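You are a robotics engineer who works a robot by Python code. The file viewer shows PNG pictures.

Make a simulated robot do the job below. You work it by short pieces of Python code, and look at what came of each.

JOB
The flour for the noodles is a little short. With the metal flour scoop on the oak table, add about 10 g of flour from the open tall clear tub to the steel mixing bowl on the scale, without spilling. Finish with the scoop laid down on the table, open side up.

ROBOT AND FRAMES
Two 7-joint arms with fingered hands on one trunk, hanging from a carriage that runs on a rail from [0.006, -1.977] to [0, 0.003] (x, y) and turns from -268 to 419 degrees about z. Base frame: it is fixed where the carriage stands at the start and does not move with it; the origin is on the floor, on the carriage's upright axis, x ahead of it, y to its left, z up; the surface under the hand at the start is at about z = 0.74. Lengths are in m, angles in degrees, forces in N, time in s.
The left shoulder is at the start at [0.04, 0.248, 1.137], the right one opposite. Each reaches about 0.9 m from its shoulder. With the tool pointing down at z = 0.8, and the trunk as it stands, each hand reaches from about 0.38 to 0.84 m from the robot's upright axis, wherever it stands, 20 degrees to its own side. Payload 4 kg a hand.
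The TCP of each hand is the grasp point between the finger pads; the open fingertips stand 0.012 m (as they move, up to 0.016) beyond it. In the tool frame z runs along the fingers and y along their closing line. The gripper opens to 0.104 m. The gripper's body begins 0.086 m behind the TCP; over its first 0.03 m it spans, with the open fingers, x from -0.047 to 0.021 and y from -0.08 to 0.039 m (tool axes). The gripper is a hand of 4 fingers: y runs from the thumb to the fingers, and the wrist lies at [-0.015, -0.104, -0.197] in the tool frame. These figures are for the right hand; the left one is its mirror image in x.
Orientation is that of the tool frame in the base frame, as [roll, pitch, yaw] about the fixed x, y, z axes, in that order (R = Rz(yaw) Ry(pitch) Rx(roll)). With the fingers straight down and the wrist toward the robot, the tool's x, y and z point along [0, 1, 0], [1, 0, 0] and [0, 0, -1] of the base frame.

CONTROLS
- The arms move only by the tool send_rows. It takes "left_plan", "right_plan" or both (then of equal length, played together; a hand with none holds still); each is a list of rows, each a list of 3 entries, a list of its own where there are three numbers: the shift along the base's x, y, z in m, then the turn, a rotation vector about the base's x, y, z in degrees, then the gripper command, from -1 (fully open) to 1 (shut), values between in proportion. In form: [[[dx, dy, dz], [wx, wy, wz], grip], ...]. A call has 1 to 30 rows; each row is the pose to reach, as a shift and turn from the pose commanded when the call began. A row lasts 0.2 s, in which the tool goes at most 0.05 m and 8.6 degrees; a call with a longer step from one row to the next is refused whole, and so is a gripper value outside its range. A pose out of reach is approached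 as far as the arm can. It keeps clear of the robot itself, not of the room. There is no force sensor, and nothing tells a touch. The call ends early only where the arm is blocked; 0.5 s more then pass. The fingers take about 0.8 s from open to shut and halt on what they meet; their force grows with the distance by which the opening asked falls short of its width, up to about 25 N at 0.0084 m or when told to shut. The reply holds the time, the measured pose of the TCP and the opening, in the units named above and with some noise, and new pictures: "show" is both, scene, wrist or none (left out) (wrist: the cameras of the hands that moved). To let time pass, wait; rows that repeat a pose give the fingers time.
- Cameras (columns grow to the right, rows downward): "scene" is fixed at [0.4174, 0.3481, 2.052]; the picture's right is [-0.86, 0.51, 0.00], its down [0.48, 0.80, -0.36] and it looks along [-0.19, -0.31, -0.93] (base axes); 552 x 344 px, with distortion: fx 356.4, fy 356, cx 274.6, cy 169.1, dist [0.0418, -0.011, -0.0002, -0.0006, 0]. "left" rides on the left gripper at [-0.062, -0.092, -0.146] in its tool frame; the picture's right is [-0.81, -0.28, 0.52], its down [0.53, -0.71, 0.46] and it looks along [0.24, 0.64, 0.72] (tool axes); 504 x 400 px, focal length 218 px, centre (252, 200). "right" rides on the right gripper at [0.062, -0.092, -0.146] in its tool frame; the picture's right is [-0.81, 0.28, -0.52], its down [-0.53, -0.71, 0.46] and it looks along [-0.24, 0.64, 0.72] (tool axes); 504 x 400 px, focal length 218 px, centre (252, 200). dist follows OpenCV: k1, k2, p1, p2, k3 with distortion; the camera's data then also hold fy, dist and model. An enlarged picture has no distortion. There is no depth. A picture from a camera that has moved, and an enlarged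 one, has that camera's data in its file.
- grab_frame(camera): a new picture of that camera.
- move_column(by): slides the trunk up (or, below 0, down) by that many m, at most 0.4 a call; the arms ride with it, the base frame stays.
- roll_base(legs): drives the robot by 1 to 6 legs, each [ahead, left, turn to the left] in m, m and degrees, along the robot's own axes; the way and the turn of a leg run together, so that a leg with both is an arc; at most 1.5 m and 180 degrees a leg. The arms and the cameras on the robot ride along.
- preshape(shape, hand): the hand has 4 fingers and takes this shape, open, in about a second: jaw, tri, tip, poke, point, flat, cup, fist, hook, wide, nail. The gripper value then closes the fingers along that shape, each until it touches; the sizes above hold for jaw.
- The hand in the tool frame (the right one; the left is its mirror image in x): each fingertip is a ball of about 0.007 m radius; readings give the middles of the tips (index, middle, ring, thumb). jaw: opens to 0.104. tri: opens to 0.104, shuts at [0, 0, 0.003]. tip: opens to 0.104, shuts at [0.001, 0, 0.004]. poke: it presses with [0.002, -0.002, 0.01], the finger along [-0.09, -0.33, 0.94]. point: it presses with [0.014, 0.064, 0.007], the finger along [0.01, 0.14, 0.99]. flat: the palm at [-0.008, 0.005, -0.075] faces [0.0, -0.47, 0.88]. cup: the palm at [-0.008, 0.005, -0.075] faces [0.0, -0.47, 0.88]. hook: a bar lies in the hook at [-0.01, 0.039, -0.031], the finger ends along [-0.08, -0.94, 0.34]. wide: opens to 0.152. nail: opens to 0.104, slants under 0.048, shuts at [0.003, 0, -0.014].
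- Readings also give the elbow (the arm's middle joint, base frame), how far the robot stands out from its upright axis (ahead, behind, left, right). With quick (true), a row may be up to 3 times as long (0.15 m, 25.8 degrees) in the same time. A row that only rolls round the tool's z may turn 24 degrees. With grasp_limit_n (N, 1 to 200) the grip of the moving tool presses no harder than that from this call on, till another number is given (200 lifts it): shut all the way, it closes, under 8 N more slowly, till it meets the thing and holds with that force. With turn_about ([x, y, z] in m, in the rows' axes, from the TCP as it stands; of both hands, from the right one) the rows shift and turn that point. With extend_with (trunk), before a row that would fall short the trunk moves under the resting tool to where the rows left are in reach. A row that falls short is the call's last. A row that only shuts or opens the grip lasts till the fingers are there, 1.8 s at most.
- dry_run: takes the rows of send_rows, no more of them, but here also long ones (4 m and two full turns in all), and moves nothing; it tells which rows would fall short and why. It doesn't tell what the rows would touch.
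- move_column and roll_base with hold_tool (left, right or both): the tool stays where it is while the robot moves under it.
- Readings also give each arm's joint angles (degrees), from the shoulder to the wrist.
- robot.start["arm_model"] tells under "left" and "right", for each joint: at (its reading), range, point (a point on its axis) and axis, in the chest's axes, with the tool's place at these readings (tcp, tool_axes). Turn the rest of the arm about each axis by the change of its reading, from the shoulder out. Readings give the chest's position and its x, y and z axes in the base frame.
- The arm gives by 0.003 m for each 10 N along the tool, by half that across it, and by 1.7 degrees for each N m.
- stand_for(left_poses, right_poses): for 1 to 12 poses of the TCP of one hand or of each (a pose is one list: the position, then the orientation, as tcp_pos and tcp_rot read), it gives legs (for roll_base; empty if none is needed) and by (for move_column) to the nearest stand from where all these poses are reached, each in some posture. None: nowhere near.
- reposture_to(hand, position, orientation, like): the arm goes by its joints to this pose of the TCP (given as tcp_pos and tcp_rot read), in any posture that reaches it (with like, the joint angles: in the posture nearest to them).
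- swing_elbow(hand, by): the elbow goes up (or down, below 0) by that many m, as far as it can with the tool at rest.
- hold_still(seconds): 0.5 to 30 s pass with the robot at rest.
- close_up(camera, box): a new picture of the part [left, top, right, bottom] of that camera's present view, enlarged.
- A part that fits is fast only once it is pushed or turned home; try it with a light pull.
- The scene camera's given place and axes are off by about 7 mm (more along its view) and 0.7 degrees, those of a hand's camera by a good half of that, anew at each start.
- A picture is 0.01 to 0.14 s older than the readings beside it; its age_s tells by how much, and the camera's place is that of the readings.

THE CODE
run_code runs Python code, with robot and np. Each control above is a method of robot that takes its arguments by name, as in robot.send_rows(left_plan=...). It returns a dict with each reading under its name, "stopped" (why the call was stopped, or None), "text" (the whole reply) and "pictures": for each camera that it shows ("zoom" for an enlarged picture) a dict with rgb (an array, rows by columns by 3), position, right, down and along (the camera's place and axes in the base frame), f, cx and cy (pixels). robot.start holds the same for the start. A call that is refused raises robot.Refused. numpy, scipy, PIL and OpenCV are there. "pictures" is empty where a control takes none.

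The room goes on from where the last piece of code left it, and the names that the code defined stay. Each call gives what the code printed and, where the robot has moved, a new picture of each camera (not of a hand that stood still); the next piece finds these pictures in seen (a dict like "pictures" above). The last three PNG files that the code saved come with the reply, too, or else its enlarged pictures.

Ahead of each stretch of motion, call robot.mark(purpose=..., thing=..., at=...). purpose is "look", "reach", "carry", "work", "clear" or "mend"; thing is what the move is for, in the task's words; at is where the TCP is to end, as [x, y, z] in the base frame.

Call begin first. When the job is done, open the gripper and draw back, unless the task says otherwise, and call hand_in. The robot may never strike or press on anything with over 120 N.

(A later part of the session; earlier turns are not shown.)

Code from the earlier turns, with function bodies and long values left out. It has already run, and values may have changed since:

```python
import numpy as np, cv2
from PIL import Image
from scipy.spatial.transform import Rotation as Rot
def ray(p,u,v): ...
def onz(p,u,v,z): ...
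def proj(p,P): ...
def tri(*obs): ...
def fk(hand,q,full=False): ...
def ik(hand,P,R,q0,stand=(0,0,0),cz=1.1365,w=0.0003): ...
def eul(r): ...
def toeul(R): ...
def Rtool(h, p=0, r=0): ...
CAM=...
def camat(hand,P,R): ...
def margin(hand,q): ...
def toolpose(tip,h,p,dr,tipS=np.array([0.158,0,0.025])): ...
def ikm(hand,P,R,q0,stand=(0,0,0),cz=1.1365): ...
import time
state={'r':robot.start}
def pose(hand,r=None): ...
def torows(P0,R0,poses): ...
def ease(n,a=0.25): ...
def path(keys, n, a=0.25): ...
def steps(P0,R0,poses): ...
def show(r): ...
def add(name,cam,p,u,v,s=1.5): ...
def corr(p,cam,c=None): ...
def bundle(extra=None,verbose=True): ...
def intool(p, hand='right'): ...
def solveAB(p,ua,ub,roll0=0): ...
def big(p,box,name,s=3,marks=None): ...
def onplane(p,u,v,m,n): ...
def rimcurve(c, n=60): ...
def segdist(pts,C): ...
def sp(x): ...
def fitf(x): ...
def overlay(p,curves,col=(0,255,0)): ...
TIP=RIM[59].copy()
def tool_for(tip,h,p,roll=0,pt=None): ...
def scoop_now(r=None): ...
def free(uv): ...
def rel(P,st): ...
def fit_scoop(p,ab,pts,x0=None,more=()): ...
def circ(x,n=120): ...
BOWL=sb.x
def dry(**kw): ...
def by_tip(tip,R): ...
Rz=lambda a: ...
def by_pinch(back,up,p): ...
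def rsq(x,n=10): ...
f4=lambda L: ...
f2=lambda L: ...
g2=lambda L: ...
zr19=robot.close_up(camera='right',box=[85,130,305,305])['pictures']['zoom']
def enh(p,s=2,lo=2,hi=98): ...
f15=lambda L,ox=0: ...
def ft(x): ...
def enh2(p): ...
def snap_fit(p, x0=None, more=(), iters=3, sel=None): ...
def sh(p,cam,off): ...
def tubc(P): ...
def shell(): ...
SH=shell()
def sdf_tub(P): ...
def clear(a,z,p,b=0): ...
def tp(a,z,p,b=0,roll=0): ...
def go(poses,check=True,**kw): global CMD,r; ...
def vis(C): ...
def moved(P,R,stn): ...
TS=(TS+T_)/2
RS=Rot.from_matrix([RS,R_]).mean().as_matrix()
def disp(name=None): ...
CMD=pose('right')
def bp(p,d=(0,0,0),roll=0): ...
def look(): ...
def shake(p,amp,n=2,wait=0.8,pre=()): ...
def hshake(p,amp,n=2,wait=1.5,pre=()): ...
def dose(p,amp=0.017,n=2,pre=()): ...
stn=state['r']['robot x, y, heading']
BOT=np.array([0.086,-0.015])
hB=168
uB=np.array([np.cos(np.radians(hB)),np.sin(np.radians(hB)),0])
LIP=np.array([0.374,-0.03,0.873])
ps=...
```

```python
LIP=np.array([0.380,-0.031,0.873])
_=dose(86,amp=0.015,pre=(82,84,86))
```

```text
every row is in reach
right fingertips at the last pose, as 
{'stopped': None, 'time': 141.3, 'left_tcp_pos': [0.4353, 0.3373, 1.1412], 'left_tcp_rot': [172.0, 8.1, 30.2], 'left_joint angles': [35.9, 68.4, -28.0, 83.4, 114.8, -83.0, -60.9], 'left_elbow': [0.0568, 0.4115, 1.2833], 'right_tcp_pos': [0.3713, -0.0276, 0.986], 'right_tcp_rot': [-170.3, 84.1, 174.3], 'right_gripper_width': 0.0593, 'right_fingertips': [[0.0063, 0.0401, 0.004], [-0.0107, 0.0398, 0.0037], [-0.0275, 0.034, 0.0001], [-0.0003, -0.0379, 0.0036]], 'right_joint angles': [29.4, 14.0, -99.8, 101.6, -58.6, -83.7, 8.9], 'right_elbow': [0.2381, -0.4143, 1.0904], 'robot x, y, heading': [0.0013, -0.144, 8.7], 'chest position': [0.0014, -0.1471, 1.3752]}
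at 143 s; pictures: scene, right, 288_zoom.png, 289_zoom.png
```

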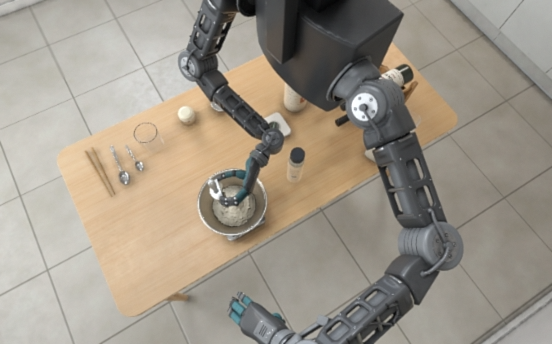

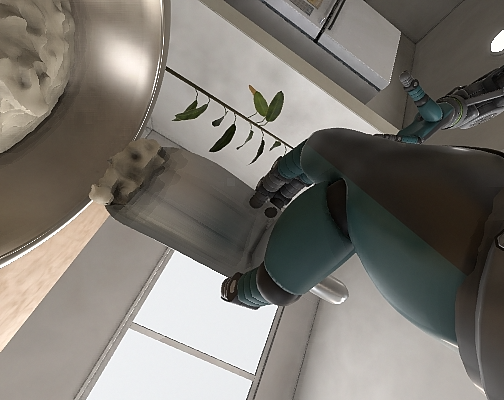

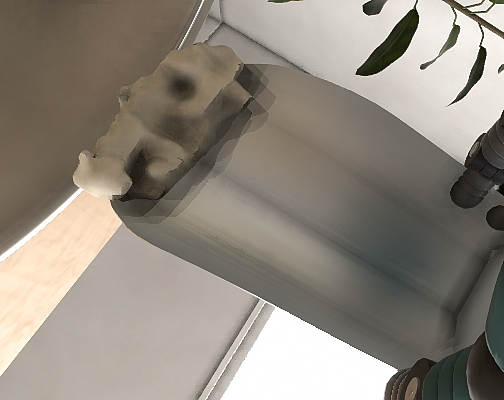

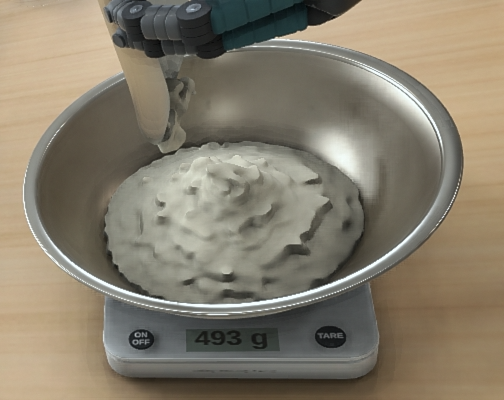

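```python
for hh in (180,):
    q=np.array(state['r']['right_joint angles'])
    for p in (90,95,100,108):
        P,R=tool_for([0.385,-0.028,0.875],hh,p); q,e,er,pts=ikm('right',P,R,q,stand=stn,cz=1.373); cam=P+R@CAM['right']['pos']; w=pts[5]
        print(hh,p,round(margin('right',q)),'cam',cam.round(3),round(np.linalg.norm(cam[:2]-BOT),3),'to bowl axis',round(np.linalg.norm(cam[:2]-BOWL[:2]),3),'wrist',w.round(3),round(np.linalg.norm(w[:2]-BOT),3),'elbow',pts[3].round(2))
hB=180; uB=np.array([-1.,0,0]); LIP=np.array([0.385,-0.028,0.875])
ps=path([(*CMD,1),bp(93)],4)
for i in range(2): ps+=[bp(93,uB*0.018),bp(93,-uB*0.018)]
ps.append(bp(93)); print(steps(*CMD,ps))
if go(ps):
    state['r']=robot.hold_still(seconds=2.0); _=look()
```

```text
180 90 38 cam [ 0.214 -0.109  0.931] 0.159 to bowl axis 0.16 wrist [ 0.164 -0.118  1.01 ] 0.129 elbow [ 0.23 -0.45  1.09]
180 95 42 cam [ 0.209 -0.109  0.916] 0.155 to bowl axis 0.164 wrist [ 0.153 -0.118  0.991] 0.123 elbow [ 0.2  -0.46  1.08]
180 100 44 cam [ 0.206 -0.109  0.901] 0.153 to bowl axis 0.166 wrist [ 0.144 -0.118  0.97 ] 0.118 elbow [ 0.18 -0.45  1.07]
180 108 41 cam [ 0.205 -0.109  0.876] 0.152 to bowl axis 0.168 wrist [ 0.133 -0.118  0.935] 0.113 elbow [ 0.16 -0.44  1.06]
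(np.float64(0.036), np.float64(4.36))
every row is in reach
right fingertips at the last pose, as 
{'stopped': None, 'time': 145.7, 'left_tcp_pos': [0.4346, 0.3374, 1.141], 'left_tcp_rot': [172.0, 8.2, 30.3], 'left_joint angles': [35.9, 68.4, -28.0, 83.4, 114.8, -83.1, -60.9], 'left_elbow': [0.0568, 0.4115, 1.2833], 'right_tcp_pos': [0.3611, -0.0271, 0.9842], 'right_tcp_rot': [-20.6, 88.8, -24.0], 'right_gripper_width': 0.0593, 'right_fingertips': [[0.0065, 0.0388, 0.0036], [-0.0107, 0.0398, 0.0037], [-0.0275, 0.034, 0.0001], [-0.0003, -0.0379, 0.0036]], 'right_joint angles': [33.7, 19.4, -106.7, 103.0, -66.4, -76.3, 13.1], 'right_elbow': [0.2538, -0.438, 1.1044], 'robot x, y, heading': [0.0013, -0.144, 8.7], 'chest position': [0.0002, -0.1471, 1.375]}
at 148 s; pictures: scene, right, 294_zoom.png, 295_zoom.png
```

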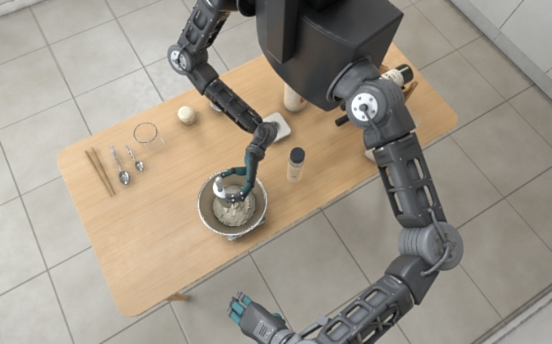

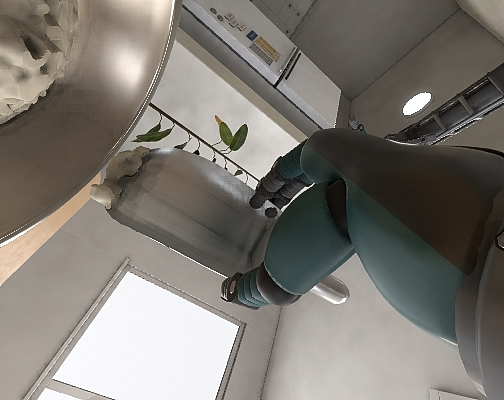

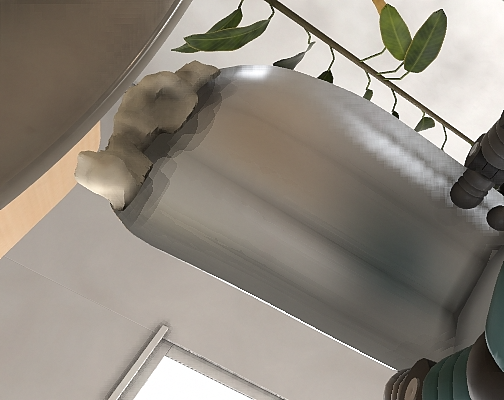

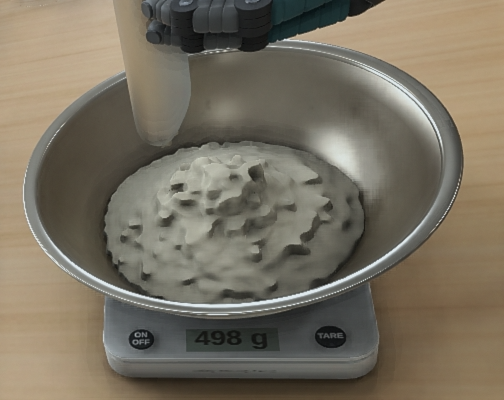

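```python
time.sleep(1.0); d1=disp()
LIP=np.array([0.388,-0.026,0.878])
_=dose(100,amp=0.018,pre=(96.5,100))
```

```text
every row is in reach
right fingertips at the last pose, as 
{'stopped': None, 'time': 149.7, 'left_tcp_pos': [0.4346, 0.3373, 1.1409], 'left_tcp_rot': [172.0, 8.2, 30.3], 'left_joint angles': [36.0, 68.4, -28.0, 83.4, 114.8, -83.1, -60.9], 'left_elbow': [0.0603, 0.4126, 1.2825], 'right_tcp_pos': [0.352, -0.024, 0.9844], 'right_tcp_rot': [-0.3, 82.1, -3.8], 'right_gripper_width': 0.0593, 'right_fingertips': [[0.0065, 0.0388, 0.0036], [-0.0107, 0.0398, 0.0037], [-0.0281, 0.0331, 0.0005], [-0.0003, -0.0379, 0.0036]], 'right_joint angles': [33.4, 17.1, -109.5, 98.3, -72.8, -79.4, 14.0], 'right_elbow': [0.2519, -0.4303, 1.1012], 'robot x, y, heading': [0.0013, -0.144, 8.7], 'chest position': [0.0002, -0.1471, 1.3749]}
at 152 s; pictures: scene, right, 297_zoom.png, 301_zoom.png, 302_zoom.png
```

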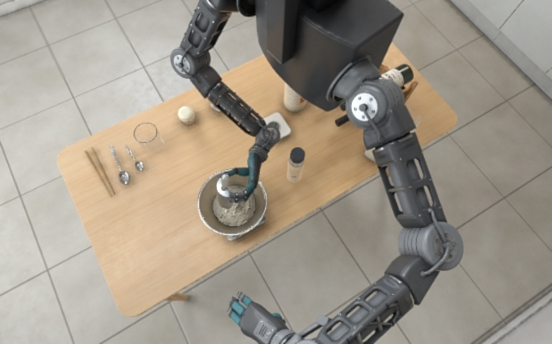

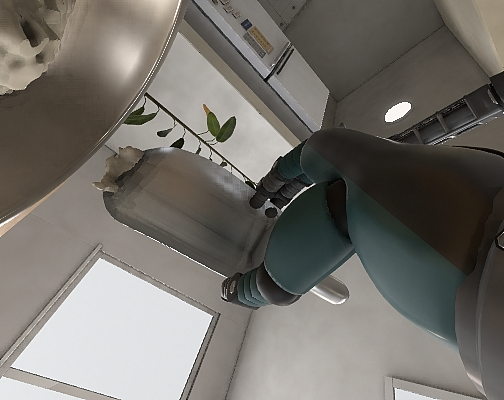

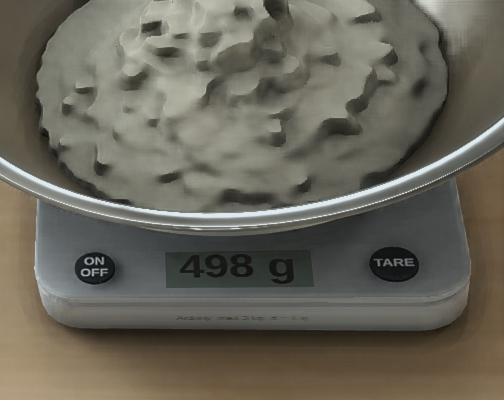

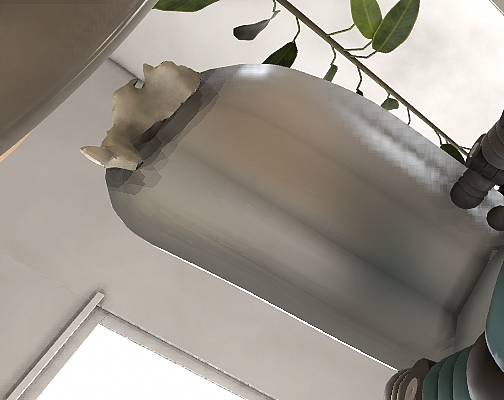

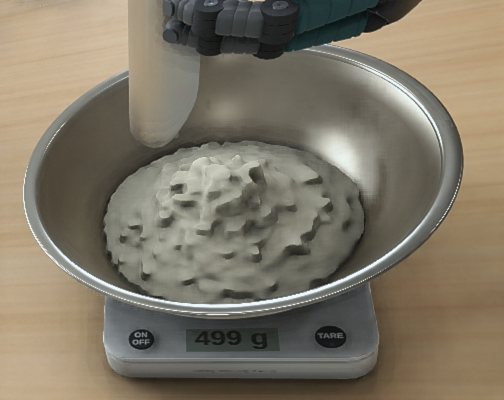

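```python
LIP=np.array([0.390,-0.025,0.882])
_=dose(106,amp=0.021,n=3,pre=(103,106))
```

```text
every row is in reach
right fingertips at the last pose, as 
{'stopped': None, 'time': 154.1, 'left_tcp_pos': [0.4346, 0.3386, 1.1416], 'left_tcp_rot': [172.0, 8.3, 30.3], 'left_joint angles': [35.9, 68.4, -28.0, 83.4, 114.8, -83.1, -60.9], 'left_elbow': [0.0563, 0.415, 1.2821], 'right_tcp_pos': [0.3421, -0.0254, 0.9839], 'right_tcp_rot': [0.7, 76.0, -2.8], 'right_gripper_width': 0.0592, 'right_fingertips': [[0.0065, 0.0388, 0.0036], [-0.0107, 0.0398, 0.0037], [-0.0281, 0.0331, 0.0005], [-0.0003, -0.0379, 0.0036]], 'right_joint angles': [32.3, 15.5, -111.2, 93.9, -78.9, -82.0, 14.3], 'right_elbow': [0.2464, -0.4194, 1.0985], 'robot x, y, heading': [0.0013, -0.144, 8.7], 'chest position': [0.0002, -0.1471, 1.3752]}
at 156 s; pictures: scene, right, 307_zoom.png, 308_zoom.png
```

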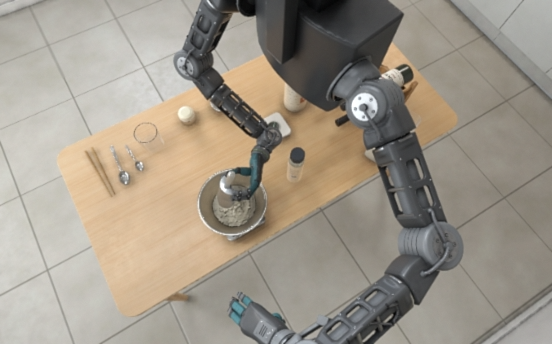

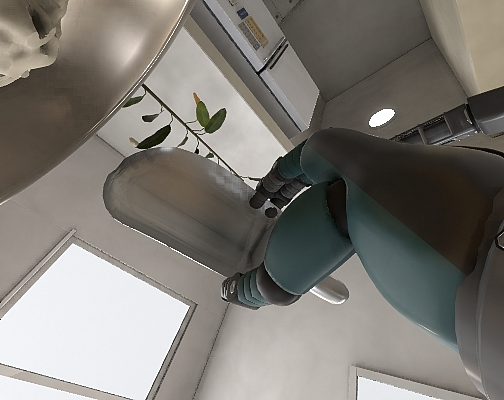

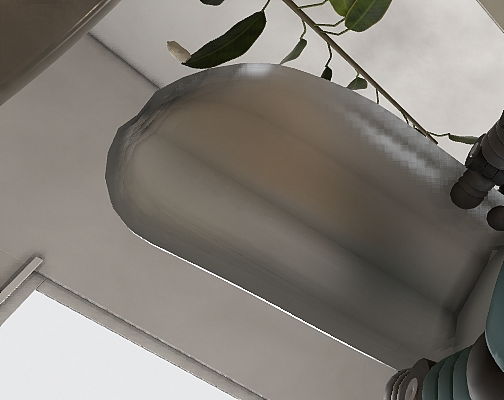

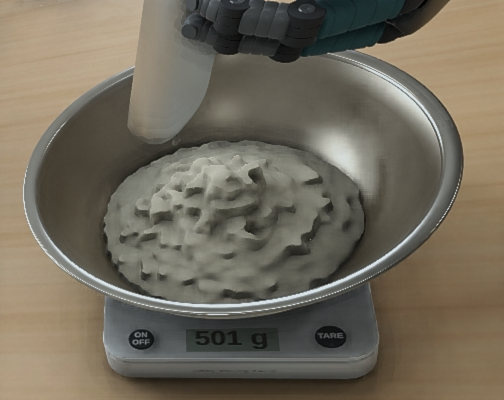

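```python
zr40=robot.close_up(camera='right',box=[85,130,305,305])['pictures']['zoom']
zl40=robot.close_up(camera='left',box=[320,85,440,180])['pictures']['zoom']
d2=disp()
stn=state['r']['robot x, y, heading']
for cz in (1.375,1.3,1.24):
    q,e,er,pts=ikm('right',[0.69,-0.005,0.774],Rtool(108,-4,-8),[60,25,-90,60,10,-35,80],stand=stn,cz=cz); print(cz,q.round(),round(margin('right',q)),round(e,4))
```

```text
1.375 [ 51. -13. -87.  11.  14. -14.  71.] 9 0.0396
1.3 [ 57. -13. -87.  13.  35. -21.  52.] 10 0.0016
1.24 [ 61.   1. -89.  43.  30. -36.  63.] 24 0.0
at 156 s; pictures: 310_zoom.png, 311_zoom.png, 312_zoom.png
```

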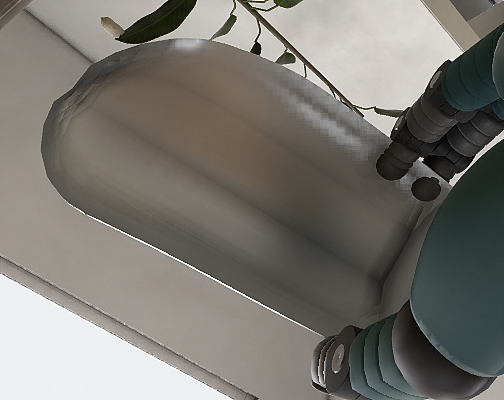

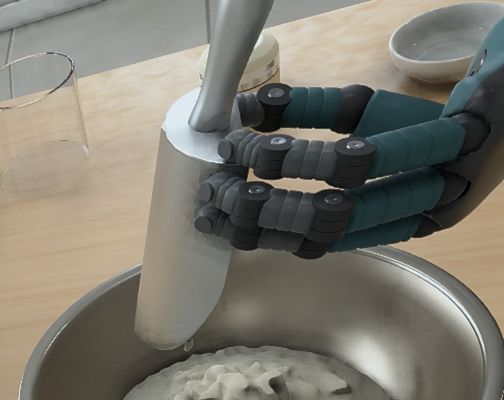

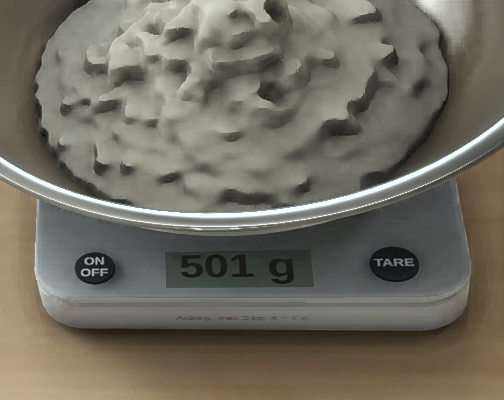

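```python
pts40=[(385,137),(330,94),(280,66),(230,45),(185,38),(135,47),(92,65),(70,90),(52,103),(42,145),(48,182),(68,205),(130,237),(220,281),(315,332)]
T_,R_=fit_scoop(zr40,[],pts40)
old=(TS.copy(),RS.copy()); TS,RS=T_,R_
oD=np.array([0.695,-0.02,0.7785]); RD=Rtool(108,-0.3,-10.5)
RtD=RD@RS.T; PtD=oD-RtD@TS; print(PtD,toeul(RtD))
Pup=PtD+[0,0,0.14+0.04]
keys=[(*CMD,1),(*tool_for([0.375,-0.028,0.895],170,70),1),(*tool_for([0.375,-0.028,0.915],155,35),1),(*tool_for([0.48,0.02,0.935],130,10,-4),1),(Pup,RtD,1)]
pr=path(keys,22,0.2); print(steps(*CMD,pr))
print('lowest scoop point',min((((SH@RS.T+TS)@R.T+P)[:,2]).min() for P,R,g in pr))
robot.mark(purpose='carry',thing='metal flour scoop',at=PtD.tolist())
if go(pr):
    r=robot.move_column(by=-0.14); show(r); CMD=(CMD[0]+[0,0,-0.14],CMD[1])
    zr41=robot.close_up(camera='right',box=[85,130,305,305])['pictures']['zoom']
    zs41=robot.close_up(camera='scene',box=[110,226,200,302])['pictures']['zoom']
    zl41=robot.close_up(camera='left',box=[190,90,310,190])['pictures']['zoom']
```

```text
fit [-0.0198 -0.0027 -0.0113] [-2.2  3.4 -0.1] tip [ 0.1121 -0.0019  0.0089] rms 0.57
[ 0.6934 -0.0004  0.7667] [171.6734   3.0785 107.3925]
(np.float64(0.0383), np.float64(7.12))
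lowest scoop point 0.8791741607945194
every row is in reach
right fingertips at the last pose, as 
{'stopped': None, 'time': 161.0, 'left_tcp_pos': [0.4349, 0.3385, 1.1416], 'left_tcp_rot': [172.1, 8.1, 30.2], 'left_joint angles': [35.9, 68.3, -28.0, 83.4, 114.8, -83.0, -61.0], 'left_elbow': [0.0563, 0.415, 1.2821], 'right_tcp_pos': [0.6942, 0.0, 0.945], 'right_tcp_rot': [171.4, 3.1, 107.4], 'right_gripper_width': 0.0592, 'right_fingertips': [[0.0065, 0.0388, 0.0036], [-0.0107, 0.0398, 0.0037], [-0.0281, 0.0331, 0.0005], [-0.0003, -0.0379, 0.0036]], 'right_joint angles': [51.0, -4.8, -55.9, 45.1, 5.4, -48.8, 44.2], 'right_elbow': [0.3253, -0.2956, 1.1886], 'robot x, y, heading': [0.0013, -0.144, 8.7], 'chest position': [0.0005, -0.1463, 1.3746]}
{'stopped': None, 'time': 163.3, 'left_tcp_pos': [0.435, 0.3377, 1.0038], 'left_tcp_rot': [172.1, 8.2, 30.4], 'left_joint angles': [35.8, 68.4, -27.7, 83.5, 114.7, -83.1, -60.8], 'left_elbow': [0.0568, 0.4137, 1.1437], 'right_tcp_pos': [0.6936, -0.0011, 0.806], 'right_tcp_rot': [171.4, 3.1, 107.3], 'right_gripper_width': 0.0597, 'right_fingertips': [[0.0065, 0.0388, 0.0036], [-0.0107, 0.0398, 0.0037], [-0.0281, 0.0331, 0.0005], [-0.0003, -0.0379, 0.0036]], 'right_joint angles': [51.0, -4.8, -56.0, 45.2, 5.5, -49.0, 44.3], 'right_elbow': [0.3266, -0.2967, 1.0453], 'robot x, y, heading': [0.0013, -0.144, 8.7], 'chest position': [0.001, -0.1472, 1.2348]}
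at 163 s; pictures: scene, right, left, 316_zoom.png, 317_zoom.png, 318_zoom.png
```

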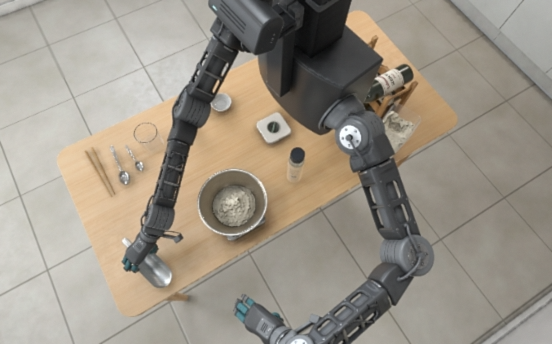

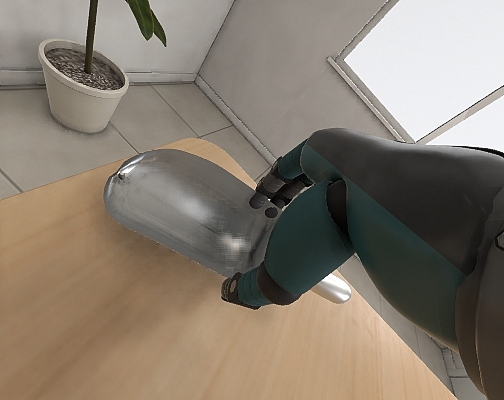

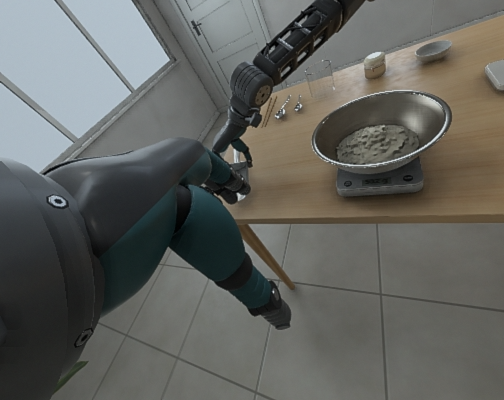

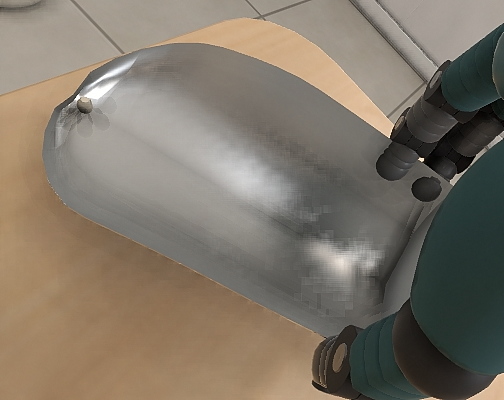

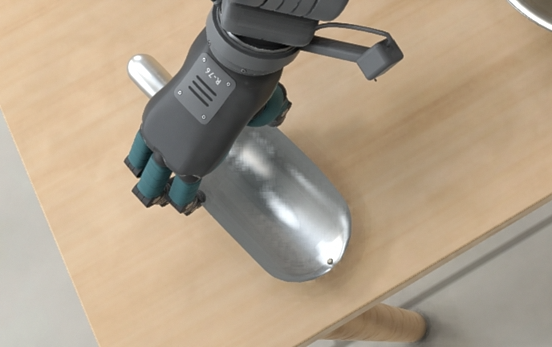

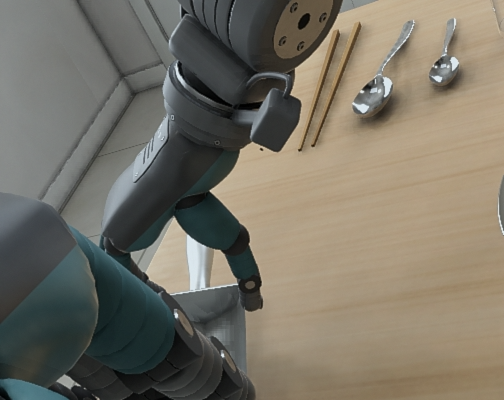

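```python
Pd=np.array([0.6934,-0.002,0.7722]); Rd=Rtool(107.5,3.0,-10.2)
pr=path([(*CMD,1),(Pd,Rd,1)],6,0.4); print(steps(*CMD,pr))
robot.mark(purpose='carry',thing='metal flour scoop',at=Pd.tolist())
if go(pr):
    zr42=robot.close_up(camera='right',box=[85,130,305,305])['pictures']['zoom']
```

```text
(np.float64(0.0085), np.float64(0.47))
every row is in reach
right fingertips at the last pose, as 
{'stopped': None, 'time': 164.9, 'left_tcp_pos': [0.4344, 0.3387, 1.0019], 'left_tcp_rot': [172.0, 8.1, 30.3], 'left_joint angles': [35.8, 68.3, -27.7, 83.5, 114.7, -83.2, -60.8], 'left_elbow': [0.0577, 0.4116, 1.1414], 'right_tcp_pos': [0.6928, -0.0018, 0.7716], 'right_tcp_rot': [169.8, 3.0, 107.4], 'right_gripper_width': 0.0597, 'right_fingertips': [[0.0065, 0.0388, 0.0036], [-0.0107, 0.0398, 0.0037], [-0.0281, 0.0331, 0.0005], [-0.0003, -0.0379, 0.0036]], 'right_joint angles': [53.4, -4.6, -67.8, 39.2, 8.6, -42.0, 53.6], 'right_elbow': [0.3309, -0.2943, 1.0541], 'robot x, y, heading': [0.0013, -0.144, 8.7], 'chest position': [0.0004, -0.147, 1.234]}
at 165 s; pictures: scene, right, 322_zoom.png
```

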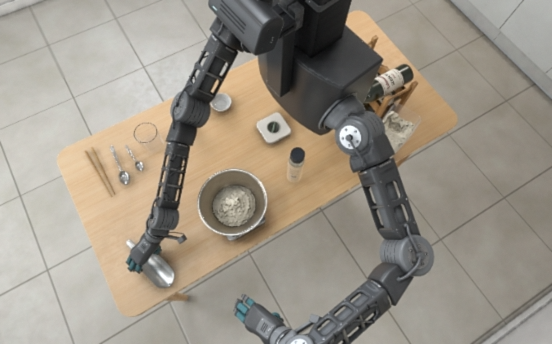

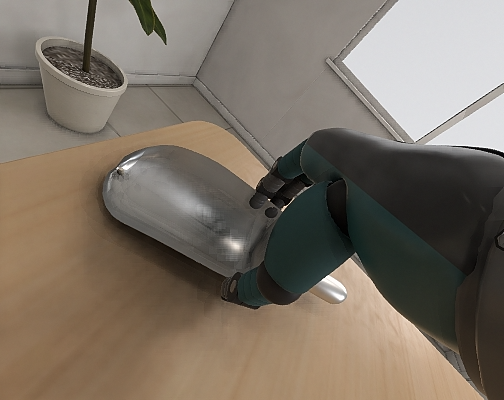

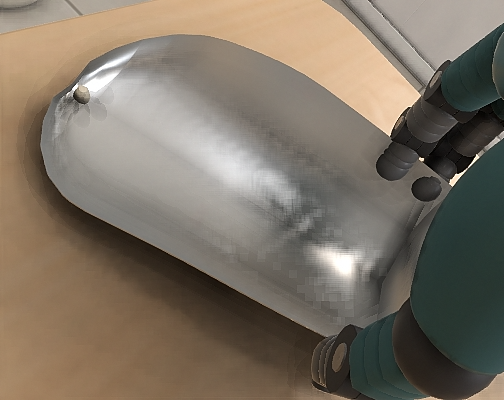

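```python
Pe=Pd+np.array([-0.06,-0.09,0.2]); Re=Rtool(100,0,-5)
pr=[(Pd,Rd,g) for g in (-0.3,-0.6,-1)]+[(Pd-Rd[:,2]*0.002,Rd,-1)]+path([(Pd-Rd[:,2]*0.002,Rd,-1),(Pd-Rd[:,2]*0.05,Rd,-1),(Pe,Re,-1)],9,0.35); print(steps(*CMD,pr))
robot.mark(purpose='clear',thing='metal flour scoop',at=Pe.tolist())
if go(pr):
    time.sleep(1.0)
    za=robot.close_up(camera='left',box=[300,80,470,215])['pictures']['zoom']
    zb_=robot.close_up(camera='scene',box=[60,130,300,325])['pictures']['zoom']
    zc=robot.close_up(camera='scene',box=[260,70,470,230])['pictures']['zoom']
```

```text
(np.float64(0.0376), np.float64(1.9))
every row is in reach
right fingertips at the last pose, as 
{'stopped': None, 'time': 168.9, 'left_tcp_pos': [0.4344, 0.3387, 1.0017], 'left_tcp_rot': [172.1, 8.1, 30.4], 'left_joint angles': [35.8, 68.4, -27.7, 83.5, 114.7, -83.2, -60.8], 'left_elbow': [0.0568, 0.4125, 1.1384], 'right_tcp_pos': [0.6348, -0.0941, 0.9699], 'right_tcp_rot': [174.7, 0.5, 99.8], 'right_gripper_width': 0.1019, 'right_fingertips': [[0.006, 0.0586, 0.003], [-0.0114, 0.0596, 0.0039], [-0.0279, 0.0578, 0.0001], [-0.0004, -0.0598, 0.0016]], 'right_joint angles': [58.8, 21.6, -62.0, 91.9, 25.3, -80.9, 56.2], 'right_elbow': [0.3598, -0.4383, 1.0869], 'robot x, y, heading': [0.0013, -0.144, 8.7], 'chest position': [0.0001, -0.1472, 1.2335]}
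at 169 s; pictures: scene, right, 326_zoom.png, 327_zoom.png, 328_zoom.png
```

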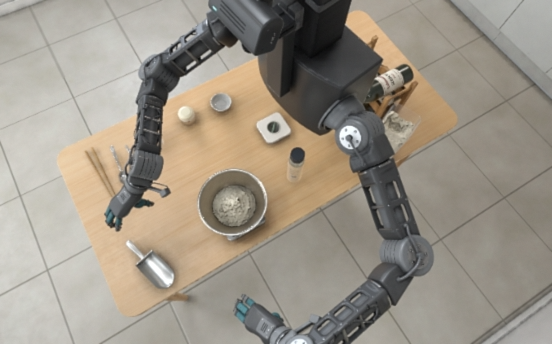

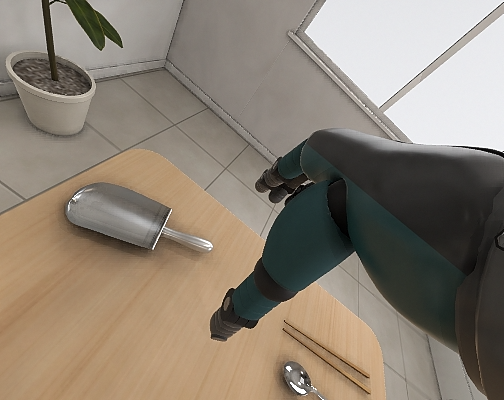

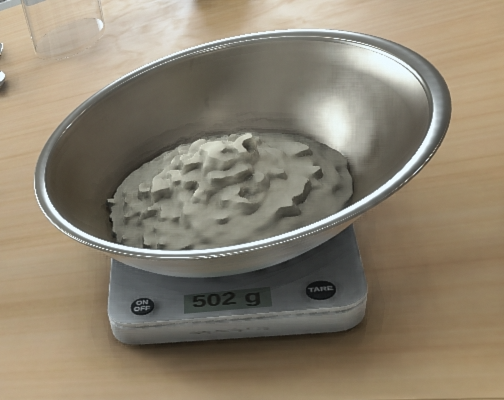

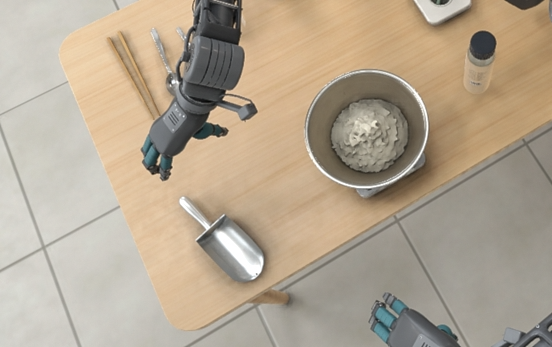

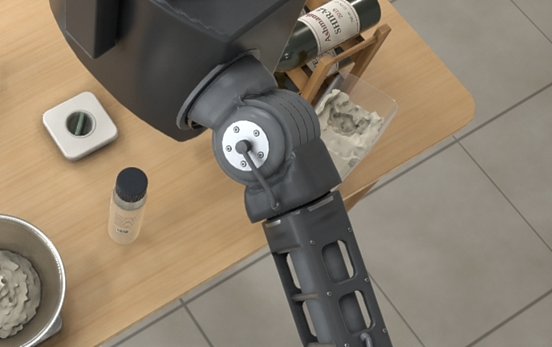

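```python
ims=[]
for i in range(4):
    state['r']=robot.hold_still(seconds=1.0)
    p=robot.close_up(camera='left',box=[338,150,422,217])['pictures']['zoom']; ims.append(p['rgb'][120:280,100:400])
Image.fromarray(np.vstack([np.hstack(ims[:2]),np.hstack(ims[2:])])).save('a.png')
```

```text
at 173 s; pictures: scene, a.png
```

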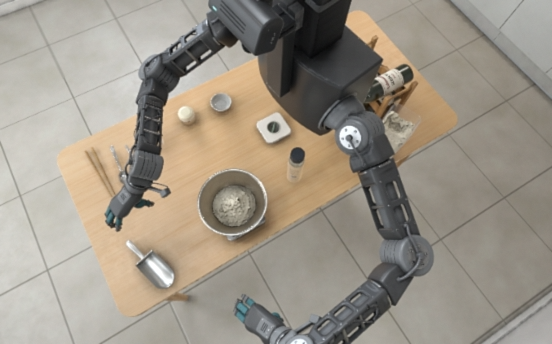

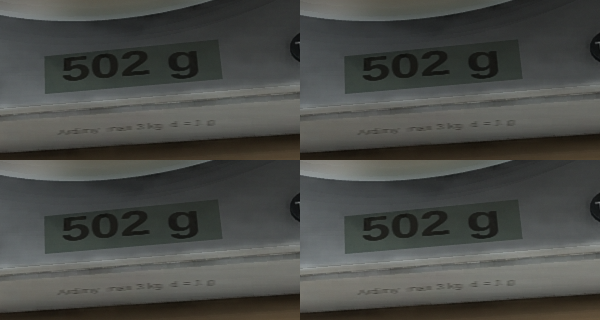

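```python
zr50=robot.close_up(camera='right',box=[50,150,230,290])['pictures']['zoom']
zs50=robot.close_up(camera='scene',box=[110,228,200,298])['pictures']['zoom']
zh50=robot.close_up(camera='scene',box=[195,170,275,240])['pictures']['zoom']
zl50=robot.close_up(camera='left',box=[330,105,430,180])['pictures']['zoom']
Image.fromarray(np.hstack([zr50['rgb'],np.pad(zs50['rgb'],((0,53),(0,0),(0,0)))])).save('a.png')
Image.fromarray(np.hstack([zl50['rgb'],np.pad(zh50['rgb'],((0,53),(0,0),(0,0)))])).save('b.png')
```

```text
at 173 s; pictures: a.png, b.png
```

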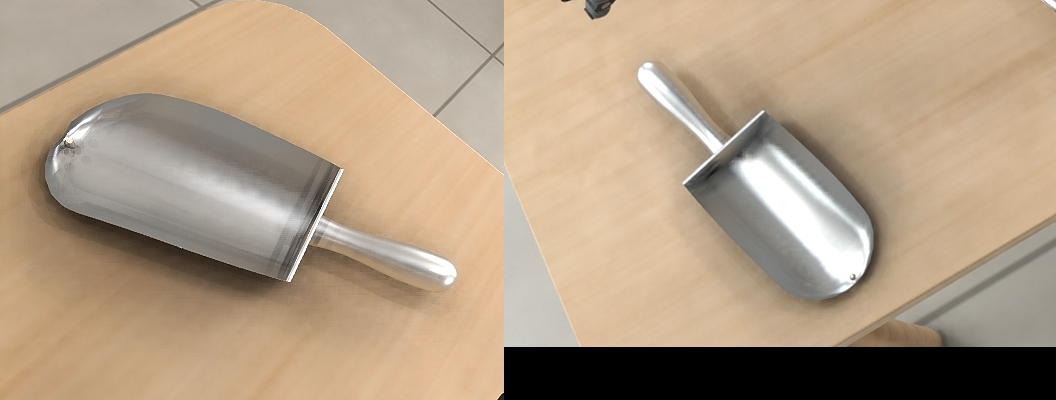

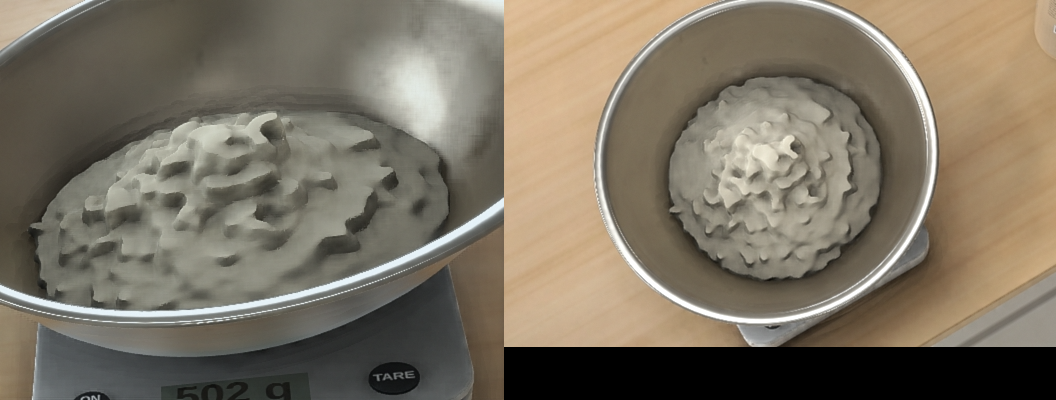

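```python
P,R=pose('right')
x0=np.r_[R.T@(np.array([0.697,-0.02,0.7785])-P),Rot.from_matrix(R.T@Rtool(107,0,-10.5)).as_rotvec()]
pts50=[(290,145),(240,120),(190,100),(145,93),(110,100),(80,118),(66,138),(52,153),(45,180),(55,203),(80,214),(140,233),(220,259)]
more=[(corr(zs50,'scene'),[(179,183),(261,111)],[(205,220),(240,262),(272,290),(300,300),(330,296),(352,283),(368,255),(368,225),(345,193),(305,150)])]
T_,R_=fit_scoop(zr50,[(344,170),(291,282)],pts50,x0=x0); print(P+R@T_,Rot.from_matrix(R@R_).as_euler('ZYX',degrees=True))
T_,R_=fit_scoop(zr50,[(344,170),(291,282)],pts50,x0=x0,more=more); print(P+R@T_,Rot.from_matrix(R@R_).as_euler('ZYX',degrees=True))
ql_=corr(zl50,'left'); qs_=corr(zh50,'scene')
for a,b in [((272,116),(283,140)),((118,190),(220,190)),((35,226),(170,208)),((186,218),(247,210)),((226,260),(290,238)),((93,203),(205,170)),((235,142),(262,155)),((337,238),(345,212))]:
    X_,e=tri((ql_,*a),(qs_,*b)); print(X_,e,'r',np.linalg.norm(X_[:2]-BOWL[:2]).round(3))
```

```text
fit [0.0639 0.0583 0.1938] [-3.7  0.3 -7.7] tip [0.1936 0.0426 0.221 ] rms 0.57
[ 0.699  -0.0193  0.7814] [107.4687   0.8635 171.1207]
fit [0.0645 0.0596 0.1972] [-4.5  0.8 -7.8] tip [0.1945 0.044  0.2233] rms 0.63
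[ 0.7005 -0.0185  0.7782] [107.6451   0.4382 170.2768]
[ 0.3258 -0.0219  0.8332] [0.0015, 0.0015] r 0.02
[ 0.3827 -0.0184  0.814 ] [0.0002, 0.0002] r 0.037
[ 0.4204 -0.0316  0.7922] [0.0005, 0.0005] r 0.076
[0.3652 0.0022 0.8082] [0.008, 0.008] r 0.028
[0.3504 0.0379 0.8137] [0.0066, 0.0066] r 0.056
[ 0.3902 -0.0428  0.7919] [0.0058, 0.0058] r 0.051
[ 0.3412 -0.0231  0.8232] [0.0037, 0.0037] r 0.006
[0.3116 0.0444 0.8226] [0.0031, 0.0031] r 0.071
at 173 s; pictures: none, as the robot has not moved
```

```python
G5=np.array([0.695,-0.0012,0.7727]); RG5=Rtool(107.4,1.7,-10.4)
pr=path([(*CMD,-1),(G5-RG5[:,2]*0.05,RG5,-1),(G5,RG5,-0.85)],11,0.35); print(steps(*CMD,pr))
robot.mark(purpose='mend',thing='metal flour scoop, to take the excess flour out',at=G5.tolist())
if go(pr):
    zr51=robot.close_up(camera='right',box=[85,130,305,305])['pictures']['zoom']
    Image.fromarray(np.hstack([zr19['rgb'],zr51['rgb']])).save('a.png')
```

```text
(np.float64(0.0311), np.float64(1.52))
every row is in reach
right fingertips at the last pose, as 
{'stopped': None, 'time': 175.4, 'left_tcp_pos': [0.4346, 0.3386, 1.0018], 'left_tcp_rot': [171.9, 8.1, 30.2], 'left_joint angles': [35.8, 68.3, -27.7, 83.5, 114.7, -83.2, -60.8], 'left_elbow': [0.0569, 0.4117, 1.141], 'right_tcp_pos': [0.694, -0.0017, 0.7712], 'right_tcp_rot': [169.6, 1.9, 107.4], 'right_gripper_width': 0.0957, 'right_fingertips': [[0.0067, 0.0554, 0.0032], [-0.0108, 0.0548, 0.0039], [-0.0279, 0.0557, 0.0012], [0.0003, -0.0563, 0.0032]], 'right_joint angles': [56.7, -3.2, -76.8, 39.1, 15.1, -40.3, 58.5], 'right_elbow': [0.3418, -0.2964, 1.0609], 'robot x, y, heading': [0.0013, -0.144, 8.7], 'chest position': [-0.0005, -0.1473, 1.2349]}
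at 175 s; pictures: scene, right, a.png
```

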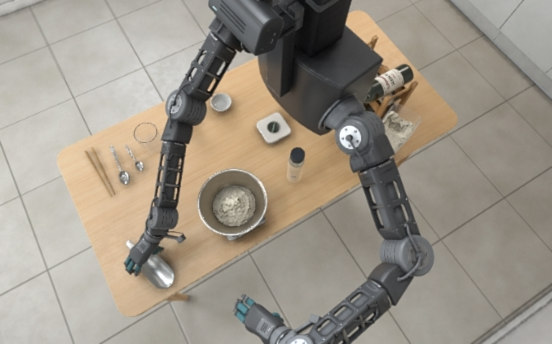

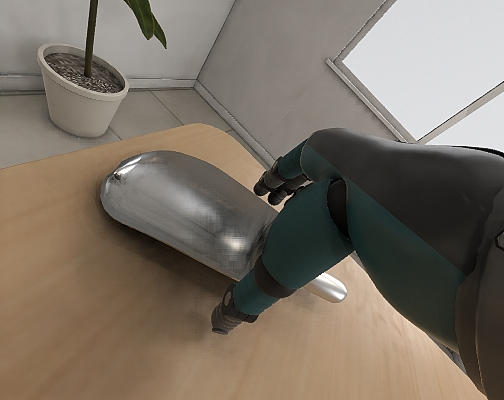

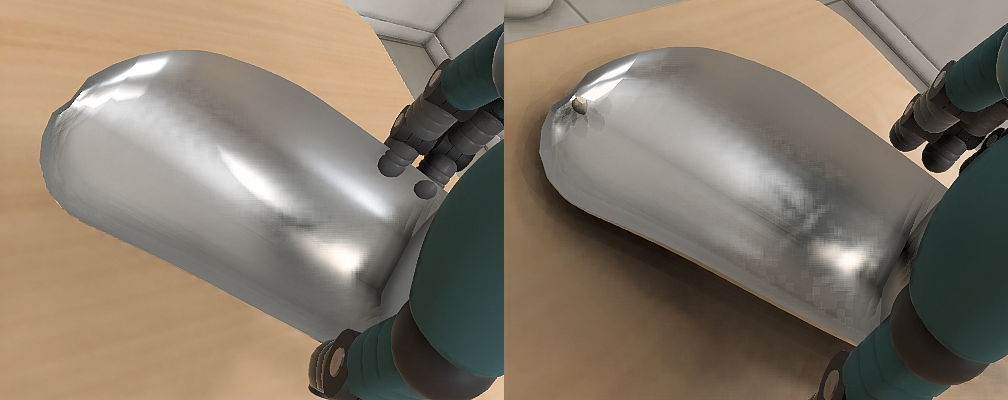

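```python
TS=np.array([-0.0168,-0.001,-0.0062]); RS=Rot.from_euler('xyz',[-3,1.0,0.6],degrees=True).as_matrix(); print(TS+RS@TIP)
HC=np.array([0.338,-0.02]); hS=165; uS=np.array([np.cos(np.radians(hS)),np.sin(np.radians(hS))])
def hp(rr,z,p): return (*tool_for(np.r_[HC-rr*uS,z],hS,p),1)
def bowlclear(P,R):
    W=np.vstack([(SH@RS.T+TS),[[0.006,0.041,0.011],[0.001,-0.04,0.011],[-0.028,0.034,0.008]],(np.array([[-0.03,0,0.022],[-0.06,0,0.021],[-0.085,0,0.018]])@RS.T+TS)])@R.T+P
    rr=np.linalg.norm(W[:,:2]-BOWL[:2],axis=1); prof=np.array([[0,0.778],[0.065,0.778],[0.075,0.788],[0.113,0.844],[0.122,0.845]])
    return round(np.abs(segdist(np.c_[rr,W[:,2]],prof)).min(),4)
for k in [(0.056,0.835,44),(0.054,0.815,48),(0.05,0.803,50),(0.04,0.802,46),(0.03,0.803,41),(0.026,0.806,37),(0.026,0.82,28),(0.028,0.84,15),(0.03,0.865,0)]: print(k,bowlclear(*hp(*k)[:2]))
dd=Rtool(107.4)[:,0]*0.0015; G6=G5+dd
pr=[(G6,RG5,g) for g in (-0.7,-0.5,-0.25,0.2,1)]
if go(pr,check=False):
    k1=(G6+[0,0,0.05],RG5,1); k2=(*tool_for([0.52,0.03,0.89],132,15,-4),1); k3=hp(0.06,0.88,36)
    pr=path([(*CMD,1),k1,k2,k3,hp(0.056,0.828,46)],20,0.25); print(steps(*CMD,pr),min(bowlclear(P,R) for P,R,g in pr))
    robot.mark(purpose='mend',thing='excess flour in the steel mixing bowl',at=pr[-1][0].tolist())
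    if go(pr):
        zr52=robot.close_up(camera='right',box=[85,130,305,305])['pictures']['zoom']
        zl52=robot.close_up(camera='left',box=[305,80,445,200])['pictures']['zoom']
```

```text
[0.1142 0.0018 0.0195]
(0.056, 0.835, 44) 0.0323
(0.054, 0.815, 48) 0.0239
(0.05, 0.803, 50) 0.0215
(0.04, 0.802, 46) 0.0226
(0.03, 0.803, 41) 0.0225
(0.026, 0.806, 37) 0.0205
(0.026, 0.82, 28) 0.0175
(0.028, 0.84, 15) 0.0144
(0.03, 0.865, 0) 0.0147
{'stopped': None, 'time': 177.4, 'left_tcp_pos': [0.4343, 0.3387, 1.0017], 'left_tcp_rot': [171.9, 8.1, 30.2], 'left_joint angles': [35.7, 68.3, -27.7, 83.5, 114.7, -83.1, -60.9], 'left_elbow': [0.0569, 0.4117, 1.141], 'right_tcp_pos': [0.6936, -0.0001, 0.7712], 'right_tcp_rot': [169.6, 1.9, 107.4], 'right_gripper_width': 0.0641, 'right_fingertips': [[0.0063, 0.0408, 0.0037], [-0.0108, 0.0419, 0.0033], [-0.0281, 0.0401, 0.0007], [0.0001, -0.0389, 0.0029]], 'right_joint angles': [57.8, -3.4, -79.8, 38.7, 16.9, -39.9, 60.1], 'right_elbow': [0.3421, -0.2971, 1.0667], 'robot x, y, heading': [0.0013, -0.144, 8.7], 'chest position': [0.0007, -0.1476, 1.2341]}
(np.float64(0.0362), np.float64(5.36)) 0.0292
every row is in reach
right fingertips at the last pose, as 
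{'stopped': None, 'time': 181.8, 'left_tcp_pos': [0.4343, 0.3388, 1.0018], 'left_tcp_rot': [171.9, 8.1, 30.2], 'left_joint angles': [35.6, 68.3, -27.8, 83.4, 114.7, -83.0, -61.0], 'left_elbow': [0.0572, 0.4143, 1.1433], 'right_tcp_pos': [0.4543, -0.0512, 0.9228], 'right_tcp_rot': [-176.4, 47.1, 165.9], 'right_gripper_width': 0.0615, 'right_fingertips': [[0.0063, 0.0408, 0.0037], [-0.0108, 0.0419, 0.0033], [-0.0283, 0.0394, -0.0004], [0.0001, -0.0389, 0.0029]], 'right_joint angles': [71.1, 23.8, -101.5, 120.1, 9.3, -78.0, 27.6], 'right_elbow': [0.3785, -0.4441, 1.134], 'robot x, y, heading': [0.0013, -0.144, 8.7], 'chest position': [-0.0001, -0.147, 1.2365]}
at 182 s; pictures: scene, right, 350_zoom.png, 351_zoom.png
```

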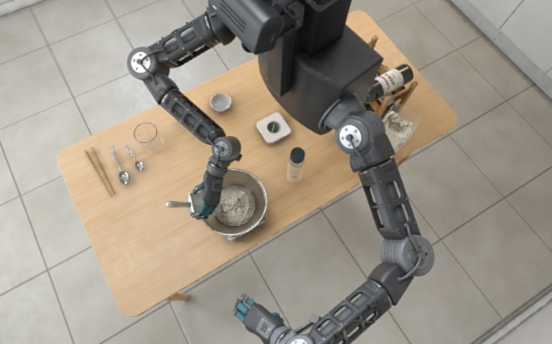

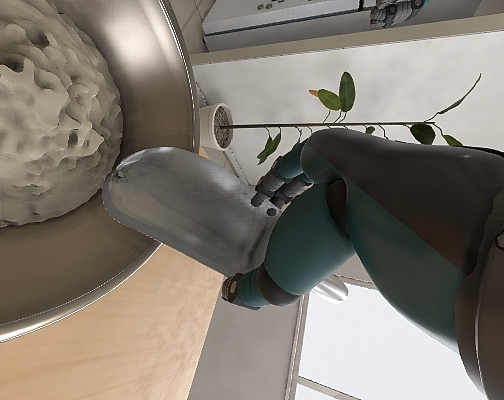

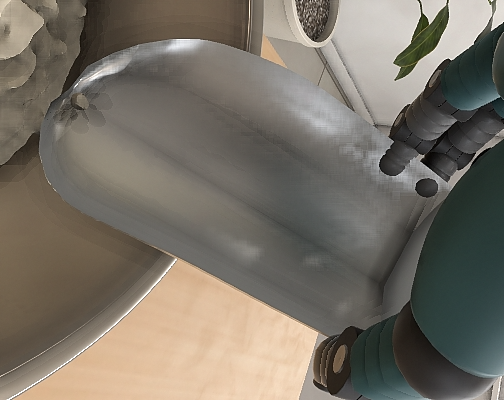

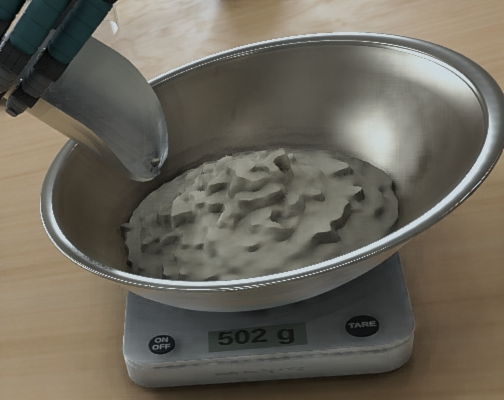

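```python
pts52=[(388,135),(330,92),(280,64),(230,45),(190,39),(135,45),(92,64),(70,88),(50,104),(39,145),(45,182),(66,203),(130,234),(220,279),(318,330)]
more=[(corr(zl52,'left'),[],[(100,42),(135,65),(160,100),(168,135),(165,162),(152,180),(135,180),(115,160),(80,118)])]
T_,R_=fit_scoop(zr52,[],pts52,more=more); TS,RS=T_,R_
P,R=pose('right'); print('lip',P+R@(TS+RS@TIP)); print('speck',tri((corr(zr52,'right'),80,101),(corr(zl52,'left'),155,163)))
zr53=robot.close_up(camera='right',box=[0,40,170,230])['pictures']['zoom']
# surface heights by matching the right and left pictures over a height sweep
from scipy.ndimage import map_coordinates
g=lambda p:cv2.cvtColor(p['rgb'].astype(np.uint8),cv2.COLOR_RGB2GRAY).astype(np.float32)
pa,pb=corr(zr53,'right'),corr(zl50,'left'); ga,gb=cv2.GaussianBlur(g(zr53),(0,0),2.5),cv2.GaussianBlur(g(zl50),(0,0),1.5); pc_=corr(zh50,'scene'); gc=cv2.GaussianBlur(g(zh50),(0,0),0.8)
xx,yy=np.meshgrid(np.linspace(-.011,.011,15),np.linspace(-.011,.011,15))
for rr in (0,0.01,0.02,0.03,0.04,0.05,0.06):
    c=HC-rr*uS; best=[]
    for z in np.arange(0.785,0.845,0.001):
        X_=np.c_[c[0]+xx.ravel(),c[1]+yy.ravel(),z-(0.5 if rr>0.005 else 0)*xx.ravel()]; vs=[]
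        for p,im in ((pa,ga),(pb,gb),(pc_,gc)):
            uv=proj(p,X_); v=map_coordinates(im,[uv[:,1],uv[:,0]],order=1); vs.append((v-v.mean())/(v.std()+1e-6))
        best.append(((vs[0]*vs[1]).mean()+(vs[0]*vs[2]).mean()+(vs[1]*vs[2]).mean(),z))
    print(rr,[ (round(a/3,2),round(b,3)) for a,b in sorted(best)[-1:]])
```

```text
fit [-0.0146 -0.0005 -0.011 ] [-5.5 -0.9  0.6] tip [0.1154 0.0035 0.0189] rms 0.64
lip [ 0.3922 -0.0332  0.8253]
speck (array([ 0.3937, -0.0363,  0.8339]), [0.002, 0.002])
0 [(np.float32(0.46), np.float64(0.82))]
0.01 [(np.float32(0.31), np.float64(0.814))]
0.02 [(np.float32(0.21), np.float64(0.816))]
0.03 [(np.float32(0.46), np.float64(0.844))]
0.04 [(np.float32(0.48), np.float64(0.838))]
0.05 [(np.float32(0.55), np.float64(0.811))]
0.06 [(np.float32(0.33), np.float64(0.806))]
at 182 s; pictures: 353_zoom.png
```

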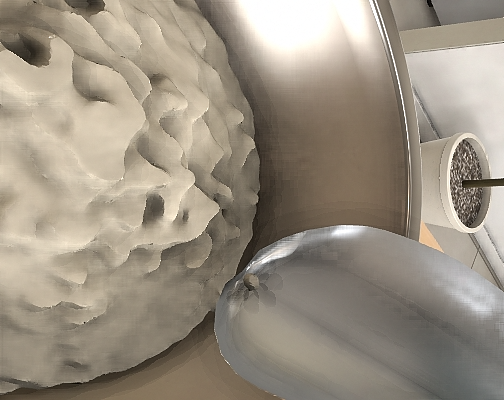

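```python
ks=[(0.056,0.816,45),(0.055,0.807,44),(0.05,0.804,42),(0.043,0.804,39),(0.036,0.804,36),(0.032,0.806,33),(0.031,0.813,28),(0.031,0.823,22),(0.032,0.835,15),(0.034,0.848,8),(0.035,0.86,2),(0.036,0.868,-1)]
print([bowlclear(*hp(*k)[:2]) for k in ks])
pr=[hp(*k) for k in ks]; print(steps(*CMD,pr))
robot.mark(purpose='mend',thing='excess flour in the steel mixing bowl',at=pr[-1][0].tolist())
def look2():
    a=robot.close_up(camera='right',box=[60,120,270,290])['pictures']['zoom']; b=robot.close_up(camera='left',box=[305,80,445,200])['pictures']['zoom']; return a,b
if min(bowlclear(*p[:2]) for p in pr)>0.008 and go(pr):
    state['r']=robot.hold_still(seconds=3.5); _=look2()
```

```text
[np.float64(0.0197), np.float64(0.013), np.float64(0.0115), np.float64(0.0117), np.float64(0.0113), np.float64(0.0107), np.float64(0.0091), np.float64(0.0083), np.float64(0.0087), np.float64(0.0104), np.float64(0.0129), np.float64(0.0161)]
(np.float64(0.016), np.float64(7.0))
every row is in reach
right fingertips at the last pose, as 
{'stopped': None, 'time': 184.8, 'left_tcp_pos': [0.4343, 0.3387, 1.0017], 'left_tcp_rot': [171.9, 8.1, 30.2], 'left_joint angles': [35.8, 68.3, -27.7, 83.5, 114.7, -83.2, -60.8], 'left_elbow': [0.0571, 0.4163, 1.1411], 'right_tcp_pos': [0.4857, -0.0618, 0.8821], 'right_tcp_rot': [-174.7, -1.6, 165.6], 'right_gripper_width': 0.0615, 'right_fingertips': [[0.0063, 0.0408, 0.0037], [-0.0108, 0.0419, 0.0033], [-0.0283, 0.0394, -0.0004], [0.0018, -0.0388, 0.003]], 'right_joint angles': [70.4, 30.5, -88.8, 97.3, 73.4, -51.9, 0.7], 'right_elbow': [0.3727, -0.4819, 1.1375], 'robot x, y, heading': [0.0013, -0.144, 8.7], 'chest position': [0.0013, -0.1471, 1.2337]}
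at 188 s; pictures: scene, right, 357_zoom.png, 358_zoom.png
```

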